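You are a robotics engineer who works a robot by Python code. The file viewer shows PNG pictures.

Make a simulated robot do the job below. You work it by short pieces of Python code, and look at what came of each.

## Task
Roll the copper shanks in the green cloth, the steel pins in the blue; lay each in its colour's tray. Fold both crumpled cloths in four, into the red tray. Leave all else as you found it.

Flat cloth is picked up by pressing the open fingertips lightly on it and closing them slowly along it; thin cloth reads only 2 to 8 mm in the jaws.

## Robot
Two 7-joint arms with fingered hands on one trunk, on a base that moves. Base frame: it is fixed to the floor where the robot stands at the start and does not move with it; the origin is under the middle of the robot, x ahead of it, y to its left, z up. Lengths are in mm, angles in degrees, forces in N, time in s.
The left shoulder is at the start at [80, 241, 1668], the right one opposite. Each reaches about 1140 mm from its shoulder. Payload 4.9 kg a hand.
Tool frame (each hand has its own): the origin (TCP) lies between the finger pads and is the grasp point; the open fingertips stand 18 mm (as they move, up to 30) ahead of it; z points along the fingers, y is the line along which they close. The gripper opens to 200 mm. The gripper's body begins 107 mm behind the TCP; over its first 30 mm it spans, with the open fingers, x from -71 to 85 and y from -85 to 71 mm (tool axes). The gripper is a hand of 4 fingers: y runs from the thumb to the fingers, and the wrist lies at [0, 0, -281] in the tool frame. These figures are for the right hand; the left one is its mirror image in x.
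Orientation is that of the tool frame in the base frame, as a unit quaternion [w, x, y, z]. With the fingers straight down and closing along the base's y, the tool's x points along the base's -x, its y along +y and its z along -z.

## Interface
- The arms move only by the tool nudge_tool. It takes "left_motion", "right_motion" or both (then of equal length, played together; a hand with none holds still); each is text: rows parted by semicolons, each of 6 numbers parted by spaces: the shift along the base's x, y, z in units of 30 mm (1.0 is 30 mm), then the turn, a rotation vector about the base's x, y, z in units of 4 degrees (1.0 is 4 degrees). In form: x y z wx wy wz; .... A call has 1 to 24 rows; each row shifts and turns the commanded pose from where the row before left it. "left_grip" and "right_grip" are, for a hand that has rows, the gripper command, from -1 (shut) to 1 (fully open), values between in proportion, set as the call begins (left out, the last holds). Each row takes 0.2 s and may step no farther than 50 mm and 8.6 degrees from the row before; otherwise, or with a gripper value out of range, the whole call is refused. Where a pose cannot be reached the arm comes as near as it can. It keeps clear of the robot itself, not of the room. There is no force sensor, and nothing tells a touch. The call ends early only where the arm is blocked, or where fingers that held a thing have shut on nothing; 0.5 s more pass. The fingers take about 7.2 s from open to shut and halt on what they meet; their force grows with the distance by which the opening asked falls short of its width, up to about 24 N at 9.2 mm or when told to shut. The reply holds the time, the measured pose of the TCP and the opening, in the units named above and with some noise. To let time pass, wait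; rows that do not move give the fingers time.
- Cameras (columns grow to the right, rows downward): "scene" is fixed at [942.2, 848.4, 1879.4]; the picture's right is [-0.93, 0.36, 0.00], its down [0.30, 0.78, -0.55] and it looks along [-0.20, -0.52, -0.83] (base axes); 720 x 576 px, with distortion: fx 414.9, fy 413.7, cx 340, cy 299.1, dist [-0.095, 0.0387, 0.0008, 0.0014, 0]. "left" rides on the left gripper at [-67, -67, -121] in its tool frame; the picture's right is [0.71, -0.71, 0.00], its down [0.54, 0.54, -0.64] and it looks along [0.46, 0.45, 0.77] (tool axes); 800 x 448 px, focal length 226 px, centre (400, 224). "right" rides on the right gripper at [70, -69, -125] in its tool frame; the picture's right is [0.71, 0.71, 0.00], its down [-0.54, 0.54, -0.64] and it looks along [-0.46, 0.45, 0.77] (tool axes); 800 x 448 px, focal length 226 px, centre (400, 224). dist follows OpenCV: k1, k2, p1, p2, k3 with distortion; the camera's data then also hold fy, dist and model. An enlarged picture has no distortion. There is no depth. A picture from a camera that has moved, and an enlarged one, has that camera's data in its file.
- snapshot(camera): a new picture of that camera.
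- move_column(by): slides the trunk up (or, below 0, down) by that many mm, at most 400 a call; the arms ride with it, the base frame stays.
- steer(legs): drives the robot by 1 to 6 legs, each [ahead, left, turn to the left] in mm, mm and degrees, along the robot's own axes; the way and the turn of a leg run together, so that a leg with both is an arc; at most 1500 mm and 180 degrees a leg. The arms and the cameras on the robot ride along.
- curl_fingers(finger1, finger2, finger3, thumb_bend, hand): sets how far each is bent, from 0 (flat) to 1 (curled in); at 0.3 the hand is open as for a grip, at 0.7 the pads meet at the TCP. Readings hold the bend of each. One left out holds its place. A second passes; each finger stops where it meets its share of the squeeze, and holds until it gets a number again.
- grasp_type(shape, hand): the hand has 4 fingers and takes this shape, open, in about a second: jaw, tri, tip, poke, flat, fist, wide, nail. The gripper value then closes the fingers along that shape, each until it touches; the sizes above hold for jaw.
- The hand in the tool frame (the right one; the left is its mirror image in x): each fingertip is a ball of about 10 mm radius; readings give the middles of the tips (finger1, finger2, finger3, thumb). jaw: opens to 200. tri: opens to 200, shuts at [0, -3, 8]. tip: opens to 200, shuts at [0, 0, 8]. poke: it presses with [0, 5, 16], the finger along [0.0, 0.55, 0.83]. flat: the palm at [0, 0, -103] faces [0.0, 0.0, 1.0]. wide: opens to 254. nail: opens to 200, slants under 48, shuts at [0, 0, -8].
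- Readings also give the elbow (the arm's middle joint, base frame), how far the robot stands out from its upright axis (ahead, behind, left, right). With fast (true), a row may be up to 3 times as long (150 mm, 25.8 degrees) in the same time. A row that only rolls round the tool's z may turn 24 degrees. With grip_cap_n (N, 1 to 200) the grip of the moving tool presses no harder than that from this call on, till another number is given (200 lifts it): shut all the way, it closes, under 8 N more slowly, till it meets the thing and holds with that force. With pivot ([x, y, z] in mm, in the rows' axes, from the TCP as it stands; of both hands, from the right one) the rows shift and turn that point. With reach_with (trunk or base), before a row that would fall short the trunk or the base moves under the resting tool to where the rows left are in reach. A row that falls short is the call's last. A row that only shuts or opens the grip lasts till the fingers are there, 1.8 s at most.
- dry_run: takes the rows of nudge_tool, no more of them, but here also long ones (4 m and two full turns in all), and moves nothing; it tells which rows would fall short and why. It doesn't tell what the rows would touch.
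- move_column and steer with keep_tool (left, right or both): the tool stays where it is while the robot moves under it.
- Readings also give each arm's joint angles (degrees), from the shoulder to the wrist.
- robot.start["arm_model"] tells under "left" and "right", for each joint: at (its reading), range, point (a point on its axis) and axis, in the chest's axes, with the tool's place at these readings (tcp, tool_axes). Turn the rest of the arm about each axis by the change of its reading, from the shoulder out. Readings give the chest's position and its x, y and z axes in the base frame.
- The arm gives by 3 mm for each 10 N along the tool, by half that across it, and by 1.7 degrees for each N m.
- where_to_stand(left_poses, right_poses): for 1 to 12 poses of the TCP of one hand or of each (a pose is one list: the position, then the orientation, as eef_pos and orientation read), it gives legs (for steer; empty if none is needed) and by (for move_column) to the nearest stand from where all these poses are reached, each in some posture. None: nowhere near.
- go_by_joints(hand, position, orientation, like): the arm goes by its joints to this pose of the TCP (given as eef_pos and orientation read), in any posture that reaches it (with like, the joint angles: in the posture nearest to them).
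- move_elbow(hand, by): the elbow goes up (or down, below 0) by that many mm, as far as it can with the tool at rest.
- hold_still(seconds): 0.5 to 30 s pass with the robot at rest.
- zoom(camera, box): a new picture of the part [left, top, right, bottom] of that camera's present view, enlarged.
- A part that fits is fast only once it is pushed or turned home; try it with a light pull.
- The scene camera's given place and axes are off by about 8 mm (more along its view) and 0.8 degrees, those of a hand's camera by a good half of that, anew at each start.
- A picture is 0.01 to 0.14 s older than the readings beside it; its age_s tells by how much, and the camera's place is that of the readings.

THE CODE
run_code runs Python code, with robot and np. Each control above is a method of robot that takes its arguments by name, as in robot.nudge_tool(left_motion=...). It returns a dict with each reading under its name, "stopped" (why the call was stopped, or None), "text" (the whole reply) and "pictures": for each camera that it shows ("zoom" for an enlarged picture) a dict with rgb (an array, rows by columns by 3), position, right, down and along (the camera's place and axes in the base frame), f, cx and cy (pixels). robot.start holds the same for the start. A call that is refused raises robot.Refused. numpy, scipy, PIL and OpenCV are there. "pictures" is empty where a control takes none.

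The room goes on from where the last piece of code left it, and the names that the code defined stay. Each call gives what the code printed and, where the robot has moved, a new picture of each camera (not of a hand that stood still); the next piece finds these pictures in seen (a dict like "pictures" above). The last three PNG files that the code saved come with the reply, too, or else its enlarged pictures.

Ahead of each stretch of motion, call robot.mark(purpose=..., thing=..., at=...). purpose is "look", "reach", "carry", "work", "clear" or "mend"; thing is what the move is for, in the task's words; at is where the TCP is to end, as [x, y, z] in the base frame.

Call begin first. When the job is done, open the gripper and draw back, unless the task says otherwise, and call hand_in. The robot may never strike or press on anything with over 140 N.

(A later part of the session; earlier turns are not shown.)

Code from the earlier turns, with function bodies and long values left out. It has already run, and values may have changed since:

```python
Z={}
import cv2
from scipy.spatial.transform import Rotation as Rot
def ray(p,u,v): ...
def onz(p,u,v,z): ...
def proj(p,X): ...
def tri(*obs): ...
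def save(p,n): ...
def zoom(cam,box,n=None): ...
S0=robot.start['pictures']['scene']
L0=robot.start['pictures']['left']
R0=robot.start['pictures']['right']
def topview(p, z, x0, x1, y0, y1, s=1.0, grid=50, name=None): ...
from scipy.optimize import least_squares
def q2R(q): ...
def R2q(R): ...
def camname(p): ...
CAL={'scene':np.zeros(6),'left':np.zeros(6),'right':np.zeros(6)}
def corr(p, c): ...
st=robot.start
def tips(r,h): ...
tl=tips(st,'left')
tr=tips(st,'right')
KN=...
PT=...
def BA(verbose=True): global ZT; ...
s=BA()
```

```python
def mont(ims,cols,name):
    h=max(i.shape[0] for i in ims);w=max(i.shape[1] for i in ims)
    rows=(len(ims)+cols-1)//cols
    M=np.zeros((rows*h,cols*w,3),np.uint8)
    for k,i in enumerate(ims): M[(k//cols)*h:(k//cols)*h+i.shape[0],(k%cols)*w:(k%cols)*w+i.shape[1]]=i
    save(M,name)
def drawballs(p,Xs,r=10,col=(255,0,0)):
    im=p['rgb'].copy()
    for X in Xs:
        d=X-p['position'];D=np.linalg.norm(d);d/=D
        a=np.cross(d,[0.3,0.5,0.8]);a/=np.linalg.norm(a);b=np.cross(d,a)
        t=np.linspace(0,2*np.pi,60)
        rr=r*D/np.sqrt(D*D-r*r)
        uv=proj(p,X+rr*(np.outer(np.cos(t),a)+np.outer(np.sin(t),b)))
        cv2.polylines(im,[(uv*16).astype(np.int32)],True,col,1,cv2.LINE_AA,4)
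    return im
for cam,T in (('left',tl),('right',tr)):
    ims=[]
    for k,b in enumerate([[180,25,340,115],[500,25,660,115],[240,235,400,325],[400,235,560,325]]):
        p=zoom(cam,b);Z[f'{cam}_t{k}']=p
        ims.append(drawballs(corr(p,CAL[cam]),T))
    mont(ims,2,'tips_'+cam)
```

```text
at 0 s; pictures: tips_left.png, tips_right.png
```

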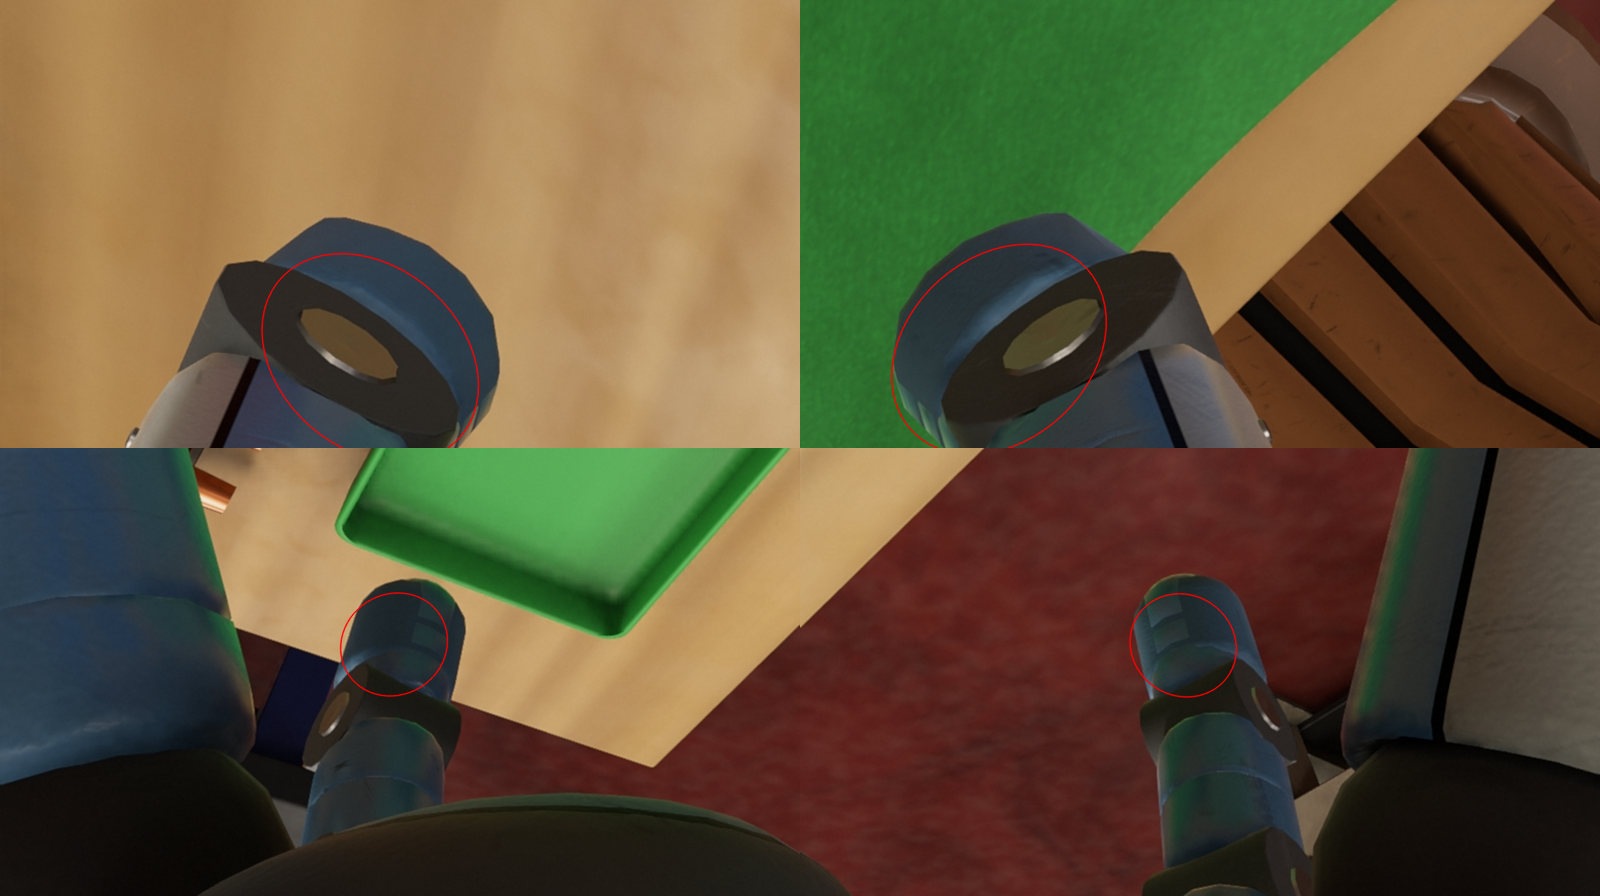

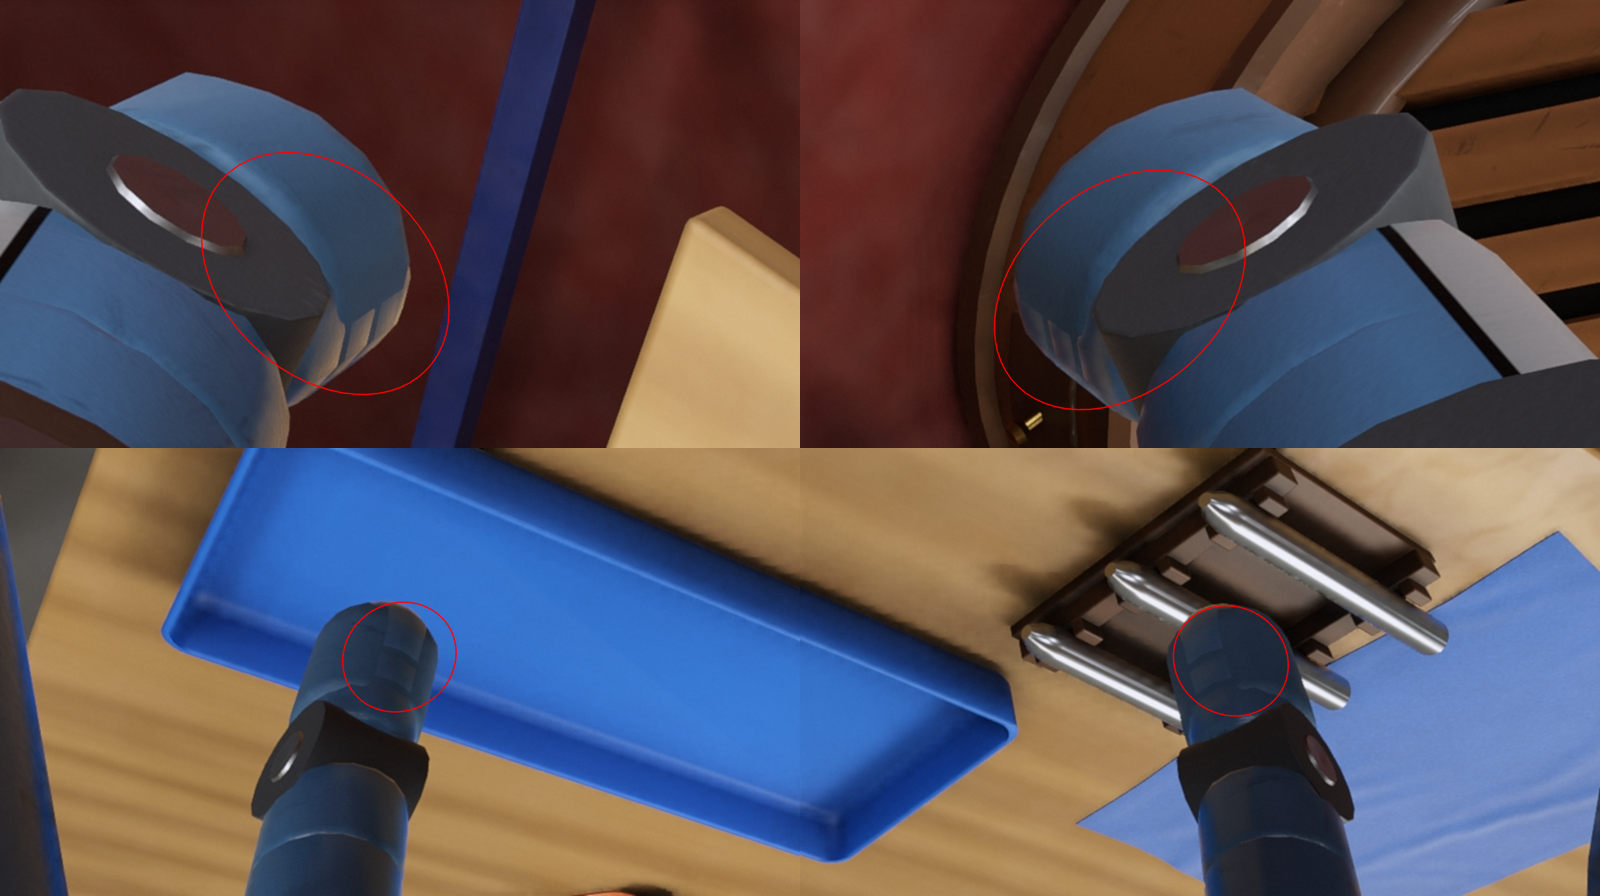

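```python
TH=np.radians(11.55)
RT=Rot.from_euler('z',TH).as_matrix()   # table -> base
def T2B(p): return RT@np.array(p,float)
def B2T(p): return np.array(p,float)@RT
R00=np.diag([-1.,1,-1])
def ori(yaw,fwd=0,side=0):
    # in table frame: yaw 0 => tool y along +u (thumb toward the robot). fwd>0: fingers point forward (+u); side>0: fingers point to +v
    v=np.radians(np.array([side,-fwd,0.]))
    return Rot.from_rotvec(v).as_matrix()@Rot.from_euler('z',yaw-90,degrees=True).as_matrix()@R00
AM=st['arm_model']
def fk(h,q):
    m=AM[h];R=np.eye(3);t=np.zeros(3);pts=[];axs=[]
    for i in range(7):
        a=np.array(m['axis'][i]);a=a/np.linalg.norm(a);p=np.array(m['point'][i])
        pts.append(R@p+t);axs.append(R@a)
        Ri=Rot.from_rotvec(a*np.radians(q[i]-m['at'][i])).as_matrix()
        t=R@(p-Ri@p)+t;R=R@Ri
    A=np.array(m['tool_axes']).T;u,_,vt=np.linalg.svd(A);A=u@vt
    return R@np.array(m['tcp'])+t,R@A,np.array(pts),np.array(axs)
def ik(h,p,R,q0,chest,margin=3):
    # p,R in table frame; chest=(u,v,z,heading rel. table)
    C=Rot.from_euler('z',chest[3],degrees=True).as_matrix()
    pc=C.T@(np.array(p,float)-np.array(chest[:3]));Rc=C.T@R
    rg=np.array(AM[h]['range']);lo=rg[:,0]+margin;hi=rg[:,1]-margin
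    q0=np.clip(q0,lo+.1,hi-.1)
    def f(q):
        t,Rq,_,_=fk(h,q)
        return np.concatenate([t-pc,300*Rot.from_matrix(Rq@Rc.T).as_rotvec(),0.003*(q-q0)])
    s=least_squares(f,q0,bounds=(lo,hi),max_nfev=60)
    return s.x,np.linalg.norm(s.fun[:6])
print(fk('left',st['left_joint angles'])[0], st['left_eef_pos'])
SC=lambda p: corr(p,CAL['scene'])
def topT(p,z,u0,u1,v0,v1,s=1.0,grid=50,name=None):
    q=dict(p)
    for k in('position','right','down','along'): q[k]=B2T(p[k])
    return topview(q,z,u0,u1,v0,v1,s,grid,name)
topT(SC(S0),ZT,430,1300,-880,780,0.9,100,'top')
for n,(u,v) in dict(c1f=(178,305),c2f=(231,399),c3f=(289,496),c1n=(421,163),c2n=(478,248),c3n=(538,337)).items():
    print(n,B2T(onz(SC(Z['c']),u,v,883)).round(1))
for n,(u,v) in dict(p1l=(557,360),p2l=(449,401),p3l=(341,443),p1r=(402,161),p2r=(298,198),p3r=(191,236)).items():
    print(n,B2T(onz(SC(Z['s5']),u,v,884)).round(1))
print('dia cu',np.linalg.norm(onz(SC(Z['c']),415,151,883)-onz(SC(Z['c']),428,175,883)))
print('dia pin',np.linalg.norm(onz(SC(Z['s5']),324,446,884)-onz(SC(Z['s5']),358,433,884)))
for ch in [(0,0,1668,-11.5),(0,0,1400,-11.5),(130,0,1668,0),(130,0,1500,0),(130,0,1400,0),(130,100,1550,0),(130,100,1668,0)]:
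    out=[]
    for h,p,R in [('left',(828,624,885),ori(90)),('left',(600,123,870),ori(0)),('left',(530,200,870),ori(0)),('right',(530,45,870),ori(0)),('right',(570,-424,885),ori(0)),('left',(1000,350,870),ori(0,15)),('right',(1020,-490,870),ori(0,15))]:
        q,e=ik(h,p,R,np.array([30,40,-30*(1 if h=='right' else -1)*1,80,0,-90,0.]),ch);out.append(round(e))
    print(ch,out)
```

```text
[ 610.29448681  403.22991964 -555.1053006 ] [618.8, 399.8, 1109.3]
c1f [896.4 519.5 883. ]
c2f [899.6 567.8 883. ]
c3f [901.4 615.9 883. ]
c1n [750.4 529.2 883. ]
c2n [753.1 576.8 883. ]
c3n [755.6 624.4 883. ]
p1l [ 572.2 -355.   884. ]
p2l [ 620.1 -357.   884. ]
p3l [ 667.5 -358.5  884. ]
p1r [ 566.3 -493.6  884. ]
p2r [ 613.9 -495.7  884. ]
p3r [ 662.1 -498.   884. ]
dia cu 13.11919311898554
dia pin 14.737525116099519
(0, 0, 1668, -11.5) [73, 0, 0, 0, 0, 94, 198]
(0, 0, 1400, -11.5) [0, 0, 0, 0, 0, 0, 99]
(130, 0, 1668, 0) [19, 0, 0, 0, 0, 33, 71]
(130, 0, 1500, 0) [0, 0, 0, 0, 0, 0, 0]
(130, 0, 1400, 0) [0, 0, 0, 0, 45, 0, 0]
(130, 100, 1550, 0) [0, 0, 0, 0, 0, 0, 45]
(130, 100, 1668, 0) [0, 0, 0, 0, 0, 27, 98]
at 0 s; pictures: top.png
```

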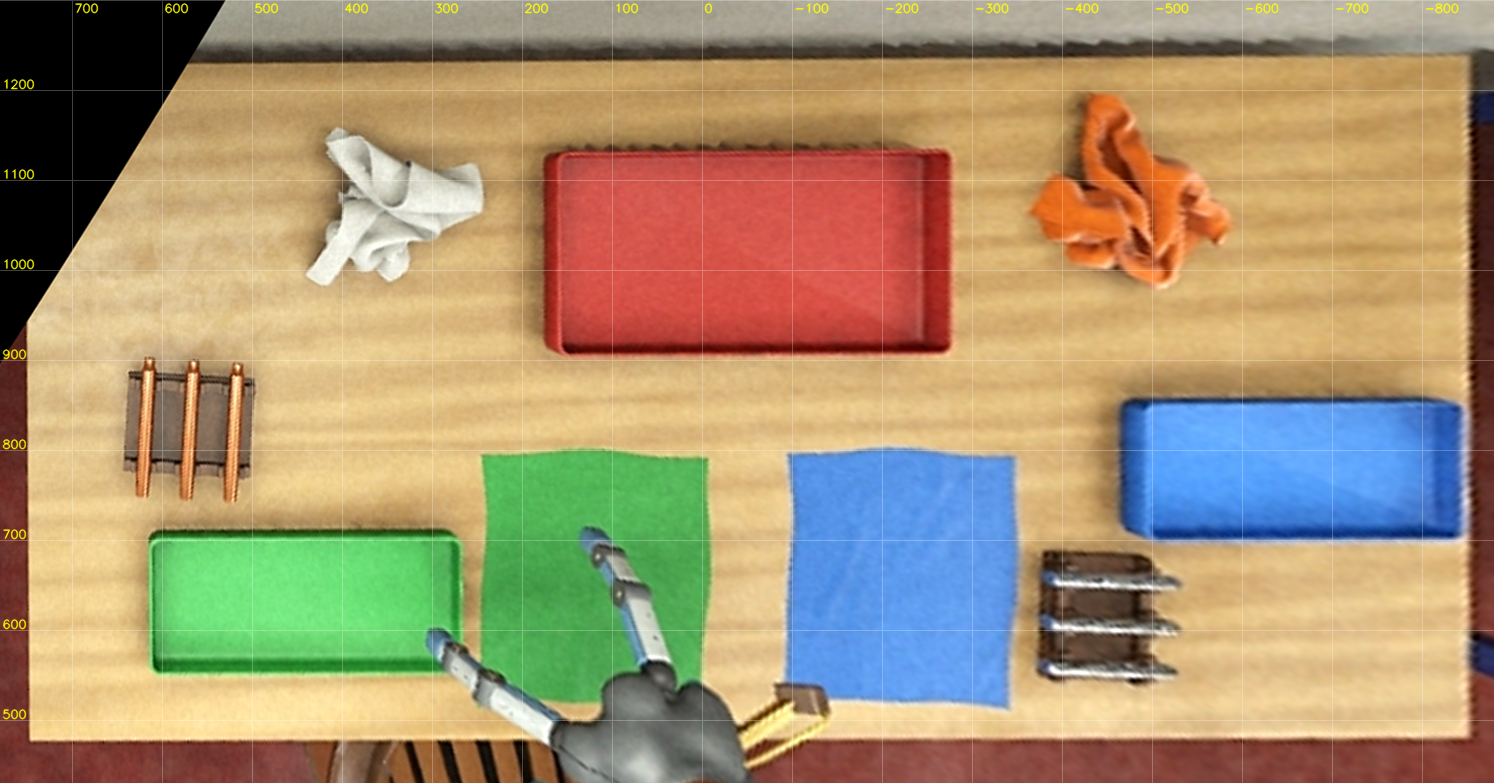

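```python
from scipy.spatial.transform import Slerp
from scipy.ndimage import gaussian_filter1d
LAST=dict(st);CMD={};LOG=[]
def meas(h,r=None):
    r=r or LAST
    return B2T(r[h+'_eef_pos']), RT.T@q2R(r[h+'_orientation'])
def resync(*hs):
    for h in hs or('left','right'): CMD[h]=meas(h)
def upd(r):
    for k,v in r.items():
        if k!='pictures': LAST[k]=v
    LOG.append({k:v for k,v in r.items() if k not in('pictures','text')})
    if r.get('stopped'): print('STOPPED:',r['stopped'])
    return r
def rep(*hs):
    for h in hs or('left','right'):
        p,R=meas(h);e=p-CMD[h][0];a=np.degrees(Rot.from_matrix(R@CMD[h][1].T).as_rotvec())
        print(h,'p',p.round(1),'err',e.round(1),'rot err',a.round(1),'w',LAST[h+'_grip_width'],LAST[h+'_shape'],'q',np.round(LAST[h+'_joint angles']).astype(int).tolist())
        print('   tips',LAST[h+'_fingertips'],'bend',LAST[h+'_bend'])
def tipsT(h): return B2T(tips(LAST,h))
def mark(purpose,thing,at): robot.mark(purpose=purpose,thing=thing,at=[round(float(x),1) for x in T2B(at)])
def G(w): return float(np.clip(w/100-1,-1,1))
def rows_of(h,poses,start=None):
    p0,R0_=start or CMD[h];out=[]
    for p,R in poses:
        d=T2B(np.array(p)-p0)/30;w=T2B(np.degrees(Rot.from_matrix(R@R0_.T).as_rotvec()))/4
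        out.append(' '.join('%.4f'%x for x in np.r_[d,w]));p0,R0_=np.array(p,float),R
    return '; '.join(out)
def plan(h,wps,v=45,w=8,smooth=0.8,n=None,start=None):
    # wps: (pos,R[,v]) ; v mm/row, w deg/row ; returns poses, one per row, corners rounded
    p0,R0_=start or CMD[h];P=[np.array(p0,float)];Rs=[R0_];T=[0]
    for wp in wps:
        p=np.array(wp[0],float);R=wp[1] if wp[1] is not None else Rs[-1];vv=wp[2] if len(wp)>2 else v
        dt=max(np.linalg.norm(p-P[-1])/vv,np.degrees(Rot.from_matrix(R@Rs[-1].T).magnitude())/w,1e-3)
        P.append(p);Rs.append(R);T.append(T[-1]+dt)
    T=np.array(T);pad=2*smooth
    t=np.arange(-pad-3*smooth-.1,T[-1]+pad+3*smooth+.1,0.02);tc=np.clip(t,0,T[-1])
    X=np.stack([np.interp(tc,T,np.array(P)[:,i]) for i in range(3)],1)
    Q=Slerp(T,Rot.from_matrix(np.array(Rs)))(tc).as_quat()
    for i in range(1,len(Q)):
        if Q[i]@Q[i-1]<0:Q[i]*=-1
    if smooth>0:
        X=gaussian_filter1d(X,smooth/0.02,axis=0,mode='nearest');Q=gaussian_filter1d(Q,smooth/0.02,axis=0,mode='nearest')
    a,b=-smooth,T[-1]+smooth
    N=n or max(1,int(np.ceil(b-a)))
    ts=np.linspace(a,b,N+1)[1:]
    out=[(np.array([np.interp(s,t,X[:,i]) for i in range(3)]),Rot.from_quat([np.interp(s,t,Q[:,i]) for i in range(4)]).as_matrix()) for s in ts]
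    out[-1]=(P[-1],Rs[-1]);return out
def play(L=None,R=None,gl=None,gr=None,**kw):
    n=max(len(L or[]),len(R or[]));A={}
    if L:A['left']=list(L)+[L[-1]]*(n-len(L))
    if R:A['right']=list(R)+[R[-1]]*(n-len(R))
    k=int(np.ceil(n/24));edges=np.linspace(0,n,k+1).round().astype(int)
    for a,b in zip(edges[:-1],edges[1:]):
        args=dict(kw)
        for h,ps in A.items():
            args[h+'_motion']=rows_of(h,ps[a:b]);g=gl if h=='left' else gr
            if g is not None and a==0: args[h+'_grip']=g
        r=upd(robot.nudge_tool(**args))
        for h,ps in A.items(): CMD[h]=(np.array(ps[b-1][0],float),ps[b-1][1])
        if r.get('stopped'):
            print(r['text'][:600]);resync(*A);raise RuntimeError('stopped')
    return r
def go(h,wps,g=None,v=45,w=8,smooth=.8,n=None,**kw):
    ps=plan(h,wps,v,w,smooth,n)
    return play(L=ps,gl=g,**kw) if h=='left' else play(R=ps,gr=g,**kw)
def go2(wl,wr,gl=None,gr=None,v=45,w=8,smooth=.8,**kw):
    n=max(len(plan('left',wl,v,w,smooth)),len(plan('right',wr,v,w,smooth)))
    return play(plan('left',wl,v,w,smooth,n),plan('right',wr,v,w,smooth,n),gl,gr,**kw)
def dry(L=None,R=None):
    args={}
    if L: args['left_motion']=rows_of('left',L)
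    if R: args['right_motion']=rows_of('right',R)
    r=robot.dry_run(**args);print(r['text'][:700]);return r
def snap(cam,n=None):
    r=robot.snapshot(camera=cam);p=corr(r['pictures'][cam],CAL[cam]);p['raw']=r['pictures'][cam]
    if n: Z[n]=p['raw']
    return p
def zc(cam,box,n=None):
    raw=zoom(cam,box,n);p=corr(raw,CAL[cam]);p['raw']=raw;return p
def TT(p):
    q=dict(p)
    for k in('position','right','down','along'): q[k]=B2T(p[k])
    return q
resync()
mark('reach','copper shanks',(700,420,1109))
r=upd(robot.steer(legs=[[78,28,11.7]]));print(r['text'])
r=upd(robot.move_column(by=-160,keep_tool='both'));print(r['text'])
resync();rep()
```

```text
clock: 1.8
left_eef_pos: [600.2, 556.3, 1107.9]
left_orientation: [-0.003, -0.102, 0.995, -0.001]
left_grip_width: 199.9
left_shape: jaw
left_bend: [0.3, 0.3, 0.3, 0.3]
left_fingertips: [[-109.7, 0.0, 8.1], [-0.3, 110.4, 8.2], [109.8, 0.0, 7.9], [-0.4, -110.5, 8.2]]
left_joint angles: [11.1, 16.7, 7.0, 99.0, -2.1, -115.5, 71.3]
left_elbow: [256.0, 359.0, 1252.0]
right_eef_pos: [804.8, -442.4, 1059.0]
right_orientation: [-0.001, -0.103, 0.995, 0.001]
right_grip_width: 199.9
right_shape: jaw
right_bend: [0.3, 0.3, 0.3, 0.3]
right_fingertips: [[109.0, 0.1, 8.0], [0.2, 109.2, 7.8], [-109.3, 0.4, 7.9], [0.0, -110.3, 7.6]]
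right_joint angles: [72.5, 40.6, -65.0, 76.4, 36.4, -94.9, -100.4]
right_elbow: [383.0, -430.0, 1340.0]
trunk travel left (down, up): [-686.0, 154.0]
robot x, y, heading: [74.0, 37.8, 11.7]
stands out: [740.0, 300.0, 520.0, 740.0]
chest position: [84.0, 38.7, 1668.3]
chest axes: [[0.979, 0.2039, -0.0058], [-0.2039, 0.979, 0.0002], [0.0057, 0.001, 1.0]]
clock: 8.8
left_eef_pos: [599.1, 554.6, 1109.7]
left_orientation: [-0.001, -0.101, 0.995, 0.0]
left_grip_width: 199.9
left_shape: jaw
left_bend: [0.3, 0.3, 0.3, 0.3]
left_fingertips: [[-109.7, 0.0, 8.1], [-0.3, 110.4, 8.2], [109.8, 0.0, 7.9], [-0.4, -110.5, 8.2]]
left_joint angles: [-32.5, 50.8, 71.8, 108.6, -54.5, -115.5, 28.7]
left_elbow: [449.0, 200.0, 1236.0]
right_eef_pos: [803.0, -444.5, 1059.9]
right_orientation: [0.0, -0.103, 0.995, 0.002]
right_grip_width: 199.9
right_shape: jaw
right_bend: [0.3, 0.3, 0.3, 0.3]
right_fingertips: [[109.0, 0.1, 8.0], [0.2, 109.2, 7.8], [-109.3, 0.4, 7.9], [0.0, -110.3, 7.6]]
right_joint angles: [72.3, 47.5, -59.5, 89.2, 43.1, -111.2, -94.7]
right_elbow: [401.0, -465.0, 1222.0]
trunk travel left (down, up): [-526.0, 314.0]
robot x, y, heading: [74.3, 39.1, 11.5]
stands out: [740.0, 300.0, 520.0, 740.0]
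chest position: [81.1, 35.3, 1509.0]
chest axes: [[0.9791, 0.2033, -0.0044], [-0.2033, 0.9791, 0.0019], [0.0047, -0.001, 1.0]]
left p [ 698.   423.4 1109.7] err [0. 0. 0.] rot err [0. 0. 0.] w 199.9 jaw q [-32, 51, 72, 109, -54, -116, 29]
   tips [[-109.7, 0.0, 8.1], [-0.3, 110.4, 8.2], [109.8, 0.0, 7.9], [-0.4, -110.5, 8.2]] bend [0.3, 0.3, 0.3, 0.3]
right p [ 697.7 -596.3 1059.9] err [0. 0. 0.] rot err [0. 0. 0.] w 199.9 jaw q [72, 48, -60, 89, 43, -111, -95]
   tips [[109.0, 0.1, 8.0], [0.2, 109.2, 7.8], [-109.3, 0.4, 7.9], [0.0, -110.3, 7.6]] bend [0.3, 0.3, 0.3, 0.3]
at 9 s; pictures: scene, right, left
```

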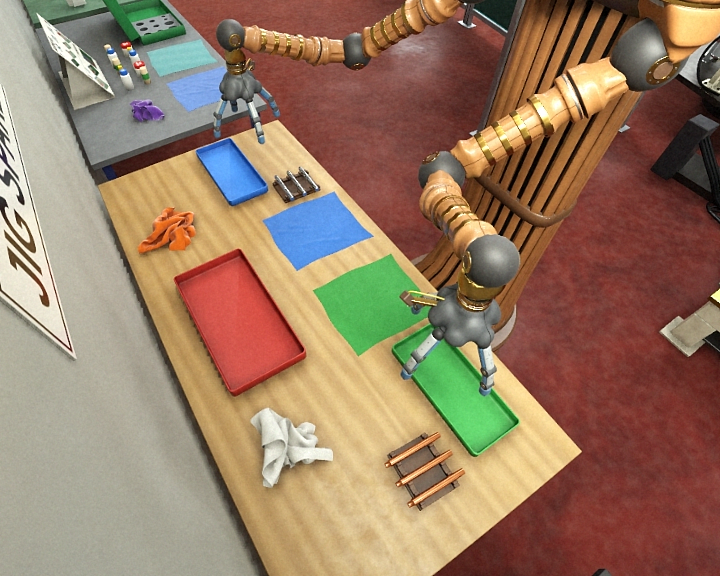

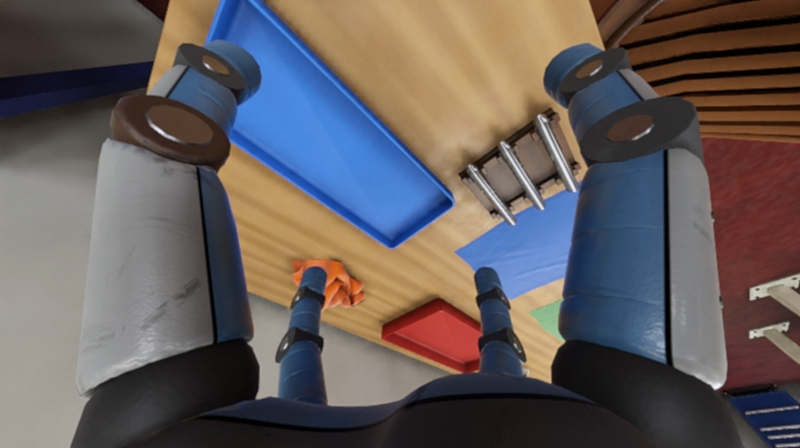

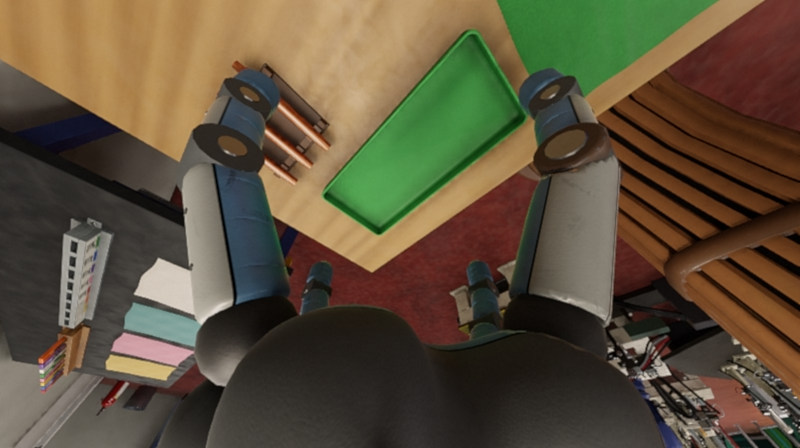

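```python
zoom('left',[215,45,375,195],'l5');zoom('right',[440,90,590,275],'r3');zoom('left',[300,160,460,290],'l6')
```

```text
at 9 s; pictures: l5.png, r3.png, l6.png
```

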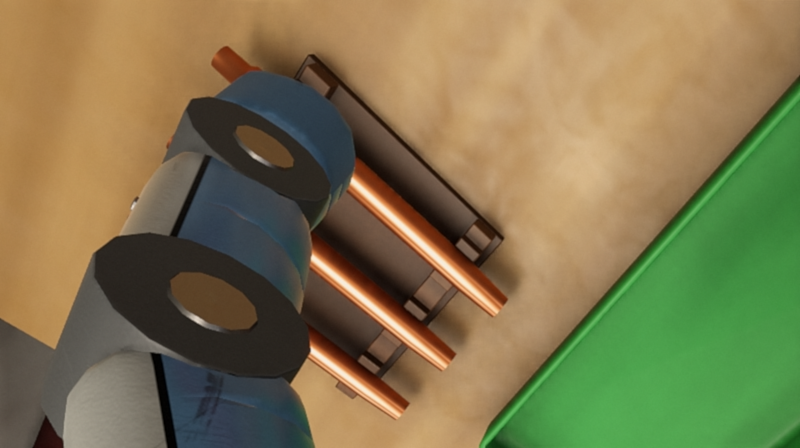

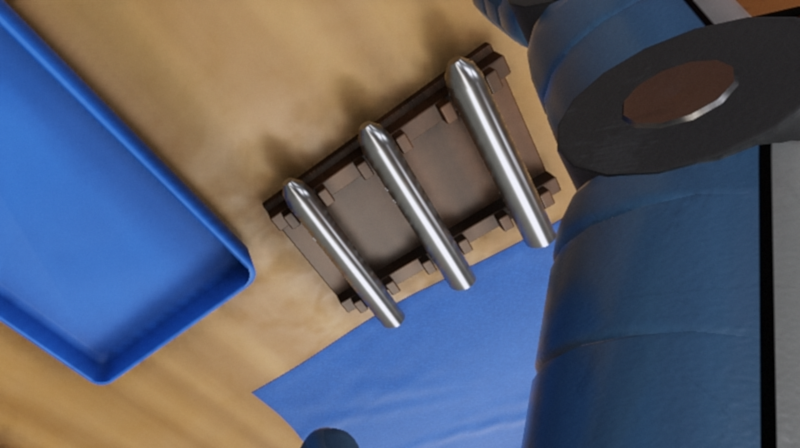

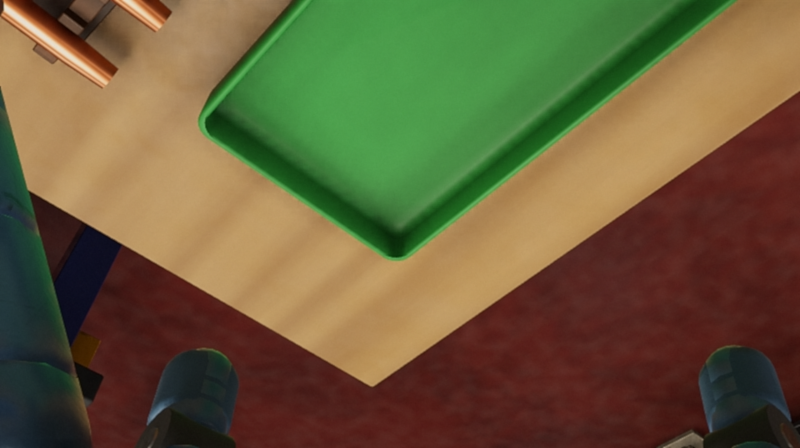

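```python
def add(n,cam,p,u,v,s=2,plane='keep'):
    if n not in PT: PT[n]=([],None if plane=='keep' else plane)
    PT[n][0].append((cam,p,u,v,s))
add('c1n','left',Z['l5'],500,309);add('c2n','left',Z['l5'],450,363);add('c3n','left',Z['l5'],403,411)
add('c1f','scene',Z['c'],174,308,3);add('c1f','left',Z['l5'],219,56,3)
add('tnl','left',Z['l6'],372,387);add('gt1','left',Z['l6'],397,257,3);add('gt2','left',Z['l6'],203,122,3)
add('p1r','right',Z['r3'],460,62,3);add('p2r','right',Z['r3'],367,127,3);add('p3r','right',Z['r3'],290,184,3)
add('p1l','right',Z['r3'],542,240,3);add('p2l','right',Z['r3'],464,284,3)
add('p3l','scene',Z['s5'],341,443,2);add('p3l','right',Z['r3'],395,322,3)
add('bfr','right',Z['r3'],252,392,2)
def BA(verbose=True):
    global ZT,XP
    names=list(PT)
    x0=np.concatenate([np.zeros(18),[858]]+[onz(PT[n][0][0][1],*PT[n][0][0][2:4],865) for n in names])
    idx={'scene':0,'left':6,'right':12}
    def f(x):
        r=[]
        for c,i in idx.items():
            s=1 if c=='scene' else .6
            r+=list(x[i:i+3]/(np.array([5,5,14])*s))+list(x[i+3:i+6]/(.5*s))
        for c,p,u,v,X,s in KN:
            r+=list((proj(corr(p,x[idx[c]:idx[c]+6]),X)[0]-[u,v])/s)
        for k,n in enumerate(names):
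            X=x[19+3*k:22+3*k]
            for c,p,u,v,s in PT[n][0]:
                r+=list((proj(corr(p,x[idx[c]:idx[c]+6]),X)[0]-[u,v])/s)
            if PT[n][1] is not None: r.append((X[2]-x[18]-PT[n][1])/.7)
        if ZFIX is not None: r.append((x[18]-ZFIX)/.5)
        return np.array(r)
    s=least_squares(f,x0)
    for c,i in idx.items(): CAL[c]=s.x[i:i+6]
    ZT=s.x[18];cov=np.linalg.inv(s.jac.T@s.jac)
    XP={n:B2T(s.x[19+3*k:22+3*k]) for k,n in enumerate(names)}
    if verbose:
        print({k:v.round(2).tolist() for k,v in CAL.items()},'ZT',ZT,np.sqrt(cov[18,18]),'cost',s.cost,'maxres',np.abs(s.fun).max())
        print({n:v.round(1).tolist() for n,v in XP.items()})
    return s
ZFIX=None
s=BA()
ps=plan('left',[((824,525,960),ori(86.3))]);dry(L=ps)
```

```text
{'scene': [-6.76, -1.43, 11.77, 0.03, -0.26, -0.48], 'left': [1.52, 1.3, -16.19, 0.06, -0.22, 0.01], 'right': [-0.76, 0.02, 6.58, 0.06, -0.03, -0.3]} ZT 860.1635567081031 2.0968840112785836 cost 15.555843876504248 maxres 1.9269537697951156
{'gfl': [795.2, 248.6, 861.1], 'gnl': [514.5, 253.4, 861.2], 'tnl': [477.3, 750.4, 859.1], 'tnr': [477.4, -844.5, 860.0], 'bnr': [512.6, -336.5, 861.2], 'bfr': [794.1, -342.0, 861.1], 'gfr': [792.6, -2.3, 861.3], 'wt': [995.9, 443.2, 862.1], 'c1n': [752.3, 530.4, 883.7], 'c2n': [755.0, 578.1, 884.2], 'c3n': [758.2, 625.6, 884.6], 'p1l': [572.7, -353.5, 885.3], 'p2l': [621.1, -355.1, 885.9], 'p1r': [567.0, -493.2, 885.2], 'p2r': [615.4, -494.9, 885.2], 'p3r': [663.5, -496.8, 885.4], 'gt1': [569.6, 613.6, 885.3], 'gt2': [709.0, 613.9, 886.4], 'gt3': [710.5, 283.2, 890.4], 'c1f': [901.6, 520.6, 887.3], 'p3l': [668.7, -356.6, 886.0]}
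every row is in reach
left fingertips at the last pose, as now bent (base frame): [[810.0, 696.0, 952.0], [685.0, 790.0, 952.0], [592.0, 665.0, 952.0], [716.0, 572.0, 952.0]]
at 9 s; pictures: scene
```

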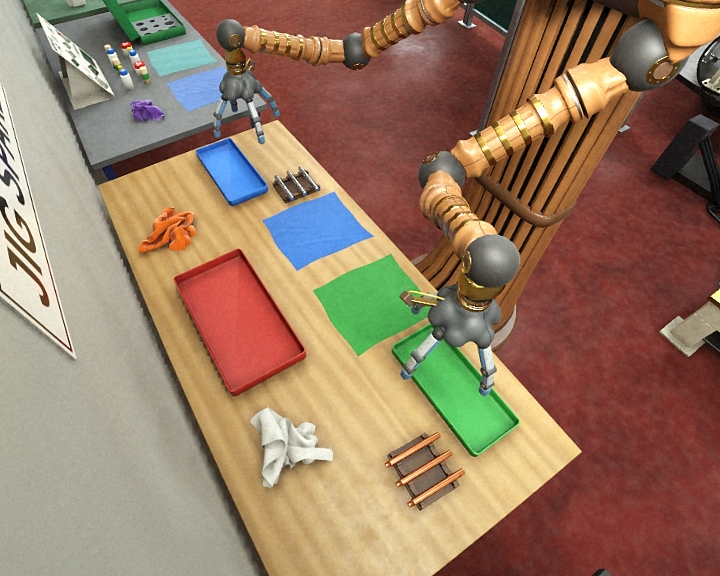

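```python
mark('reach','copper shank 1',(824,526,892))
r=go('left',[((824,526,950),ori(41.3))],g=G(48),n=20)
rep('left')
def cam(h,r): return TT(corr(r['pictures'][h],CAL[h]))
zoom('left',[200,60,600,284],'l7')
```

```text
left p [822.6 528.  950.2] err [-1.4  2.   0.2] rot err [-0.1  0.3  0.1] w 47.9 jaw q [-11, 56, 74, 67, -52, -89, -10]
   tips [[-32.1, 0.3, 7.3], [0.2, 34.3, 7.4], [32.8, -0.2, 7.9], [0.6, -33.9, 8.4]] bend [0.61, 0.6, 0.61, 0.61]
at 14 s; pictures: scene, left, l7.png
```

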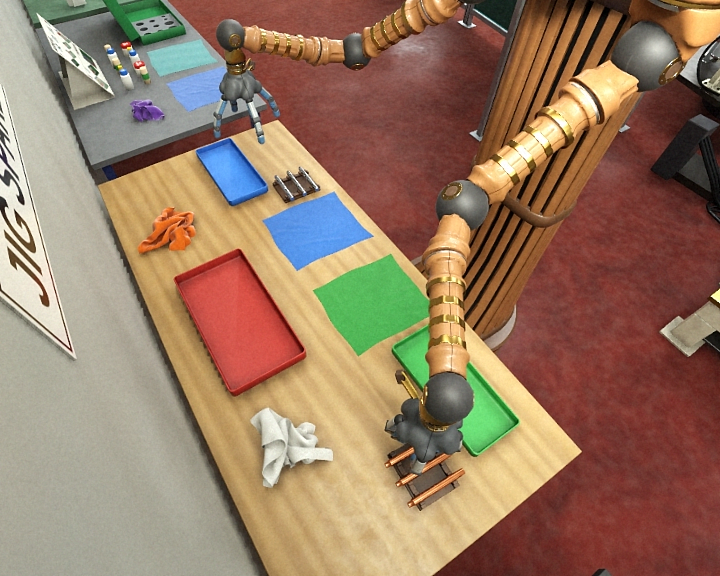

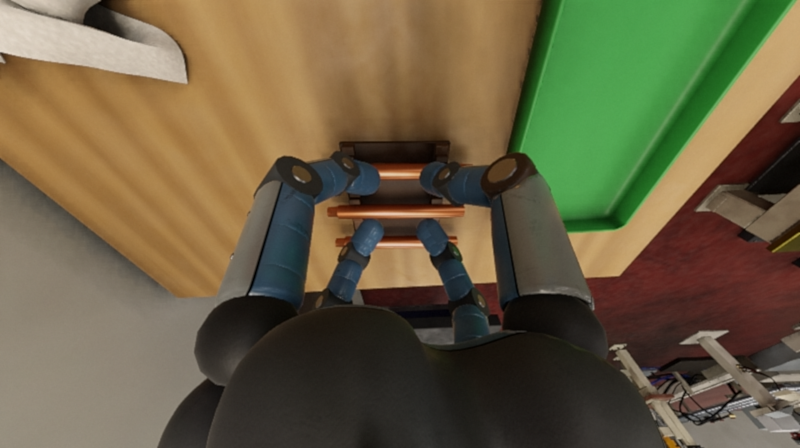

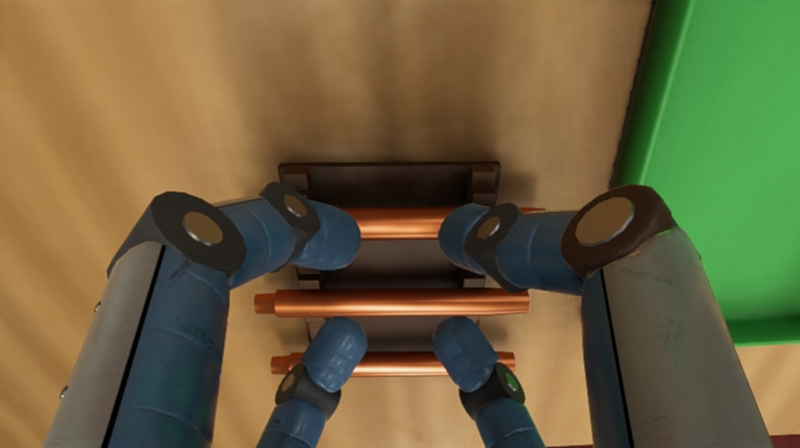

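```python
add('c2f','scene',Z['c'],226,402,3);add('c2f','left',Z['l7'],254,304,1.5)
add('c3f','scene',Z['c'],283,499,3);add('c3f','left',Z['l7'],271,366,1.5)
add('c2n','left',Z['l7'],529,302,1.5);add('c3n','left',Z['l7'],516,363,1.5)
add('wt','left',seen['left'],188,83,1.0)
add('tnl','left',seen['left'],621,276,1.0)
s=BA()
resync('left')
p=TT(corr(Z['l7'],CAL['left']))
for uv in [(400,223),(400,303),(400,364)]: print(onz(p,*uv,XP['c2n'][2]).round(1))
for uv in [(312,185),(468,185),(279,163),(501,162)]: print('rail',onz(p,*uv,ZT+8).round(1))
print('dia',np.linalg.norm(onz(p,500,290,885)-onz(p,500,315,885))*np.cos(np.radians(38)))
```

```text
{'scene': [-7.56, 0.42, 13.1, 0.12, -0.16, -0.62], 'left': [0.79, 2.53, -15.33, 0.06, -0.02, 0.1], 'right': [-0.14, 0.24, 6.78, 0.07, 0.02, -0.32]} ZT 860.377158998207 1.8242261364683359 cost 18.76556940246732 maxres 1.8250991565227104
{'gfl': [793.8, 249.4, 861.4], 'gnl': [513.1, 253.7, 861.5], 'tnl': [475.3, 750.0, 859.3], 'tnr': [477.2, -843.6, 860.2], 'bnr': [512.0, -336.0, 861.5], 'bfr': [793.5, -340.9, 861.2], 'gfr': [791.6, -1.3, 861.5], 'wt': [994.1, 444.2, 861.3], 'c1n': [750.7, 530.7, 883.9], 'c2n': [753.2, 578.2, 884.6], 'c3n': [756.1, 625.6, 884.5], 'p1l': [572.1, -352.8, 885.5], 'p2l': [620.5, -354.3, 886.0], 'p1r': [566.5, -492.4, 885.4], 'p2r': [614.9, -494.1, 885.2], 'p3r': [663.1, -495.8, 885.4], 'gt1': [568.3, 613.5, 885.9], 'gt2': [707.5, 613.9, 886.5], 'gt3': [709.4, 283.8, 891.1], 'c1f': [899.9, 521.0, 887.2], 'p3l': [668.1, -355.7, 886.0], 'c2f': [903.5, 568.6, 885.7], 'c3f': [905.9, 616.3, 885.7]}
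[820.7 526.1 884.6]
[823.9 574.1 884.6]
[827.  621.  884.6]
rail [863.1 511.  868.4]
rail [786.4 516.2 868.4]
rail [876.7 499.2 868.4]
rail [771.  505.9 868.4]
dia 13.643701097430794
at 14 s; pictures: none, as the robot has not moved
```

```python
def grip(h,g,n=1,**kw):
    ps=[CMD[h]]*n
    return play(L=ps,gl=g,**kw) if h=='left' else play(R=ps,gr=g,**kw)
go('left',[((824,526,892.5),ori(41.3))],v=20);rep('left')
r=grip('left',-1,grip_cap_n=14);rep('left')
mark('carry','copper shank 1',(645,125,880))
r=go('left',[((824,526,925),None)],v=15);rep('left')
zoom('left',[250,110,550,278],'l8')
```

```text
left p [824.2 525.5 892.3] err [ 0.2 -0.5 -0.2] rot err [ 0.2 -0.1  0.1] w 47.9 jaw q [-10, 53, 74, 61, -50, -84, -7]
   tips [[-32.1, 0.3, 7.3], [0.2, 34.3, 7.4], [32.8, -0.2, 7.9], [0.6, -33.9, 8.4]] bend [0.61, 0.6, 0.61, 0.61]
left p [824.4 525.9 891.6] err [ 0.4 -0.1 -0.9] rot err [ 0.1 -0.2  0.1] w 24.4 jaw q [-10, 53, 74, 61, -50, -83, -7]
   tips [[-18.9, -1.9, 7.3], [3.1, 20.2, 6.8], [20.4, 3.2, 7.3], [0.3, -21.2, 7.2]] bend [0.67, 0.66, 0.66, 0.65]
left p [824.5 525.6 924.8] err [ 0.5 -0.4 -0.2] rot err [ 0.1 -0.2  0.1] w 25.3 jaw q [-11, 54, 74, 65, -50, -87, -8]
   tips [[-17.6, -2.2, 6.5], [2.3, 19.2, 6.6], [18.6, 1.5, 6.1], [0.6, -19.8, 7.4]] bend [0.67, 0.67, 0.67, 0.65]
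at 19 s; pictures: scene, left, l8.png
```

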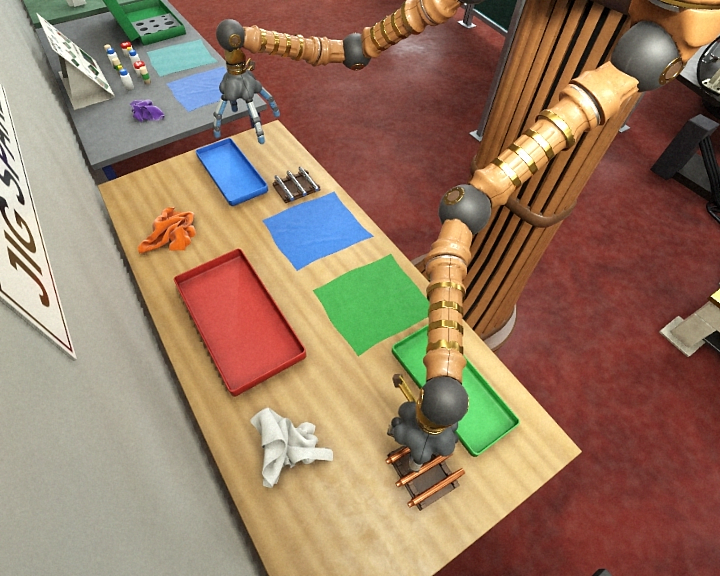

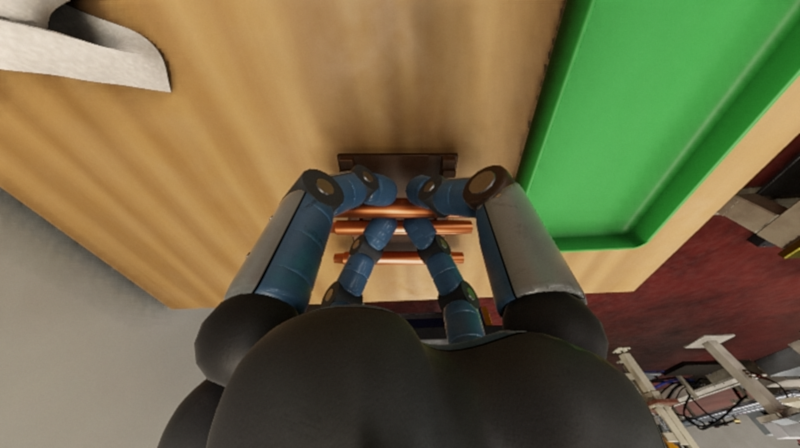

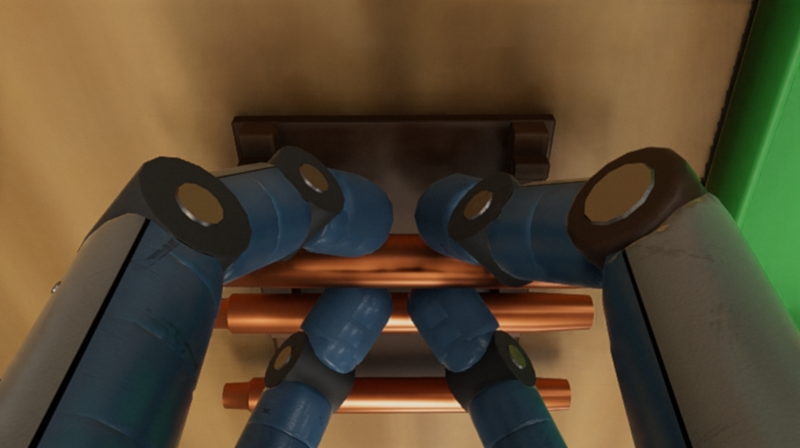

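```python
p=TT(corr(Z['l8'],CAL['left']));P,R=meas('left')
print(tipsT('left').round(1))
nrm=np.array([np.sin(np.radians(3.7)),np.cos(np.radians(3.7)),0])
c=tipsT('left').mean(0)
for uv in [(403,233),(403,288),(403,260.5),(230,279)]:
    o,d=ray(p,*uv);t=((c-o)@nrm)/(d@nrm);print((o+t*d).round(1),t)
im=drawballs(p,tipsT('left'));save(im,'t')
```

```text
[[834.5 510.9 918.3]
 [837.4 540.  918.3]
 [813.4 540.5 918.7]
 [809.3 512.9 917.3]]
[822.2 526.2 900.9] 188.82837601017656
[822.2 526.2 928.4] 166.60409942739136
[822.2 526.2 915.4] 176.8751635197543
[870.9 523.  924.4] 176.5082052299492
at 19 s; pictures: t.png
```

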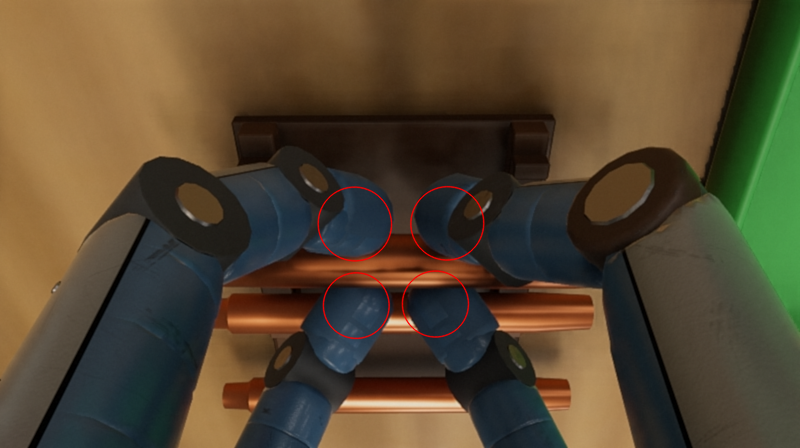

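```python
mark('carry','copper shank 1',(650,125,879))
r=go('left',[((800,480,945),ori(30)),((660,150,935),ori(-45)),((650,125,905),ori(-45),25),((650,125,881),ori(-45),12)]);rep('left')
zoom('left',[250,110,550,278],'l8')
```

```text
left p [650.3 124.2 880.1] err [ 0.3 -0.8 -0.9] rot err [-0.2 -0.1  0.2] w 25.9 jaw q [-79, 25, 82, 101, -25, -103, -54]
   tips [[-18.8, -2.4, 7.2], [2.3, 19.2, 6.6], [18.6, 1.5, 6.1], [0.6, -19.8, 7.4]] bend [0.67, 0.67, 0.67, 0.65]
at 22 s; pictures: scene, left, l8.png
```

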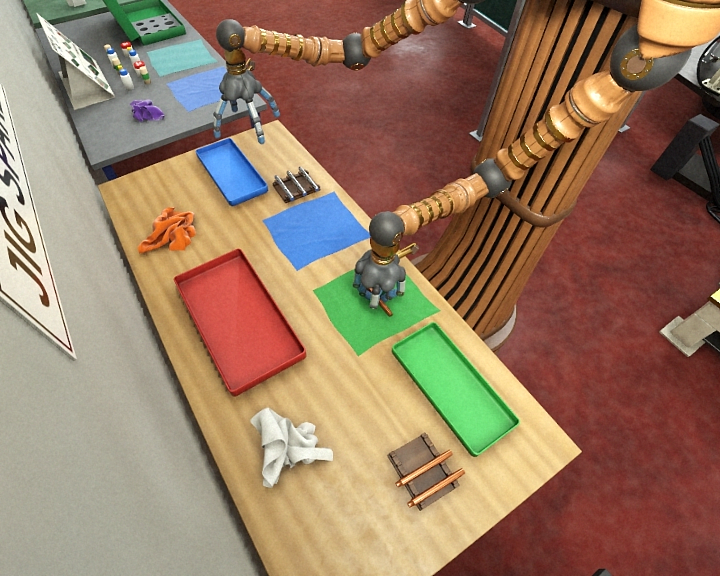

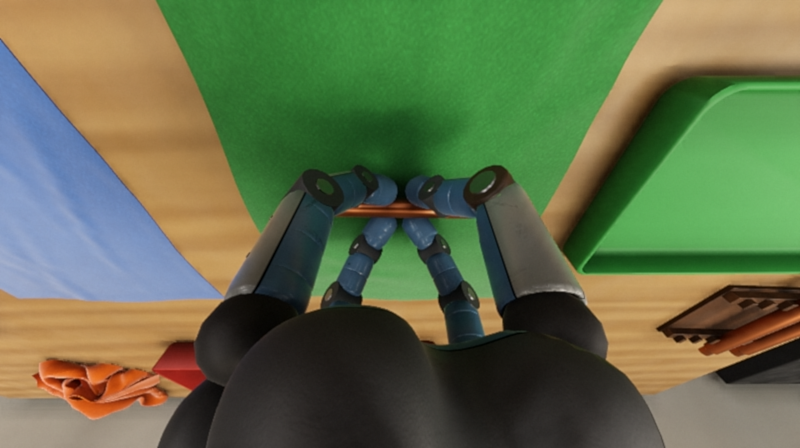

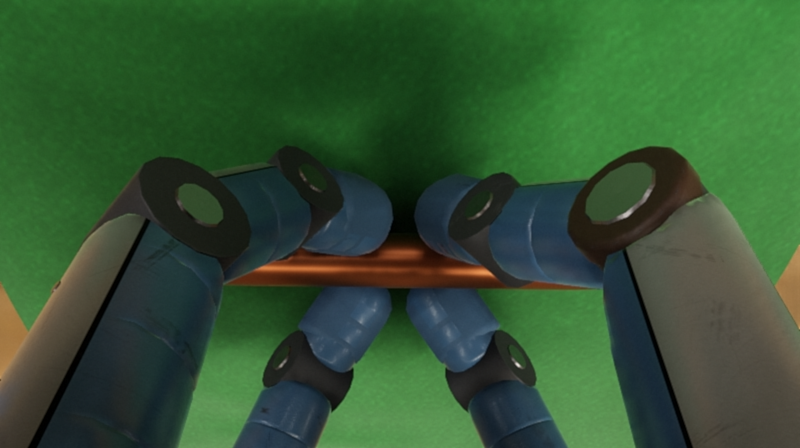

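```python
def step(h,d,R=None,n=1,g=None,**kw):
    p,R0_=CMD[h];ps=[(p+np.array(d,float)*(k+1)/n,R0_) for k in range(n)]
    return play(L=ps,gl=g,**kw) if h=='left' else play(R=ps,gr=g,**kw)
for k in range(3):
    step('left',(0,0,-2));rep('left')
    if meas('left')[0][2]-CMD['left'][0][2]>0.2: break
```

```text
left p [650.  124.3 878.9] err [ 0.  -0.7 -0.1] rot err [-0.3 -0.2  0.2] w 25.7 jaw q [-79, 25, 82, 101, -25, -103, -54]
   tips [[-18.8, -2.4, 7.2], [2.3, 19.2, 6.6], [18.6, 1.5, 6.1], [0.6, -19.8, 7.4]] bend [0.67, 0.67, 0.67, 0.65]
left p [649.7 124.2 877.7] err [-0.3 -0.8  0.7] rot err [-0.2 -0.1  0.2] w 24.9 jaw q [-79, 24, 82, 101, -24, -103, -54]
   tips [[-16.6, -5.8, 4.7], [3.6, 17.9, 5.6], [17.6, 5.6, 6.8], [0.0, -18.6, 5.9]] bend [0.69, 0.67, 0.68, 0.65]
at 24 s; pictures: scene
```

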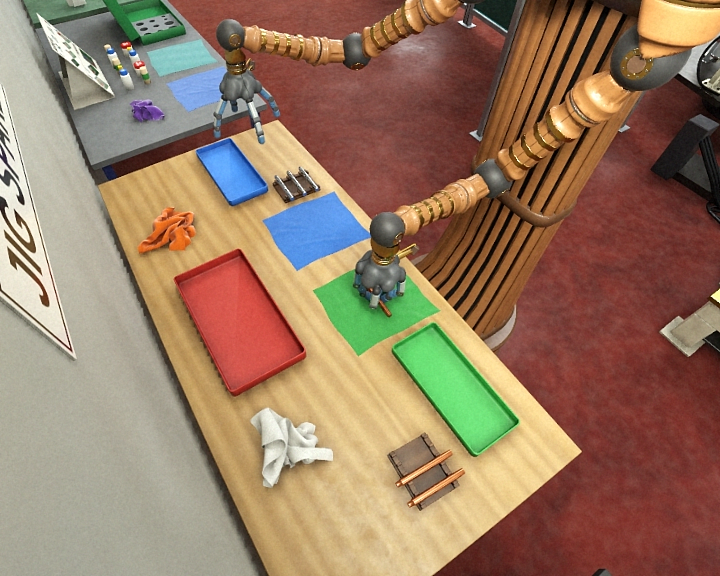

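```python
mark('clear','copper shank 1',(650,125,930))
step('left',(0,0,3),n=2,g=G(48));rep('left')
mark('reach','copper shank 2',(826,573.5,892.5))
r=go('left',[((650,125,925),None,25),((690,220,945),ori(-30)),((826,573.5,940),ori(41.3))]);rep('left')
zoom('left',[200,60,600,284],'l7');zoom('scene',[300,240,450,360],'s6')
```

```text
left p [650.  123.9 879.4] err [-0.  -1.1 -0.6] rot err [-0.3 -0.1  0.1] w 50.5 jaw q [-79, 25, 82, 101, -24, -103, -54]
   tips [[-35.1, -0.5, 8.4], [-0.1, 34.2, 7.3], [34.1, 0.4, 7.8], [0.6, -35.0, 8.0]] bend [0.6, 0.6, 0.6, 0.6]
left p [826.5 572.9 940.5] err [ 0.5 -0.6  0.5] rot err [0.1 0.1 0.2] w 47.3 jaw q [-5, 56, 72, 60, -52, -87, -10]
   tips [[-34.3, -0.3, 7.3], [-0.1, 34.2, 7.3], [34.1, 0.4, 7.8], [-0.2, -32.9, 8.2]] bend [0.61, 0.6, 0.61, 0.61]
at 28 s; pictures: scene, left, l7.png, s6.png
```

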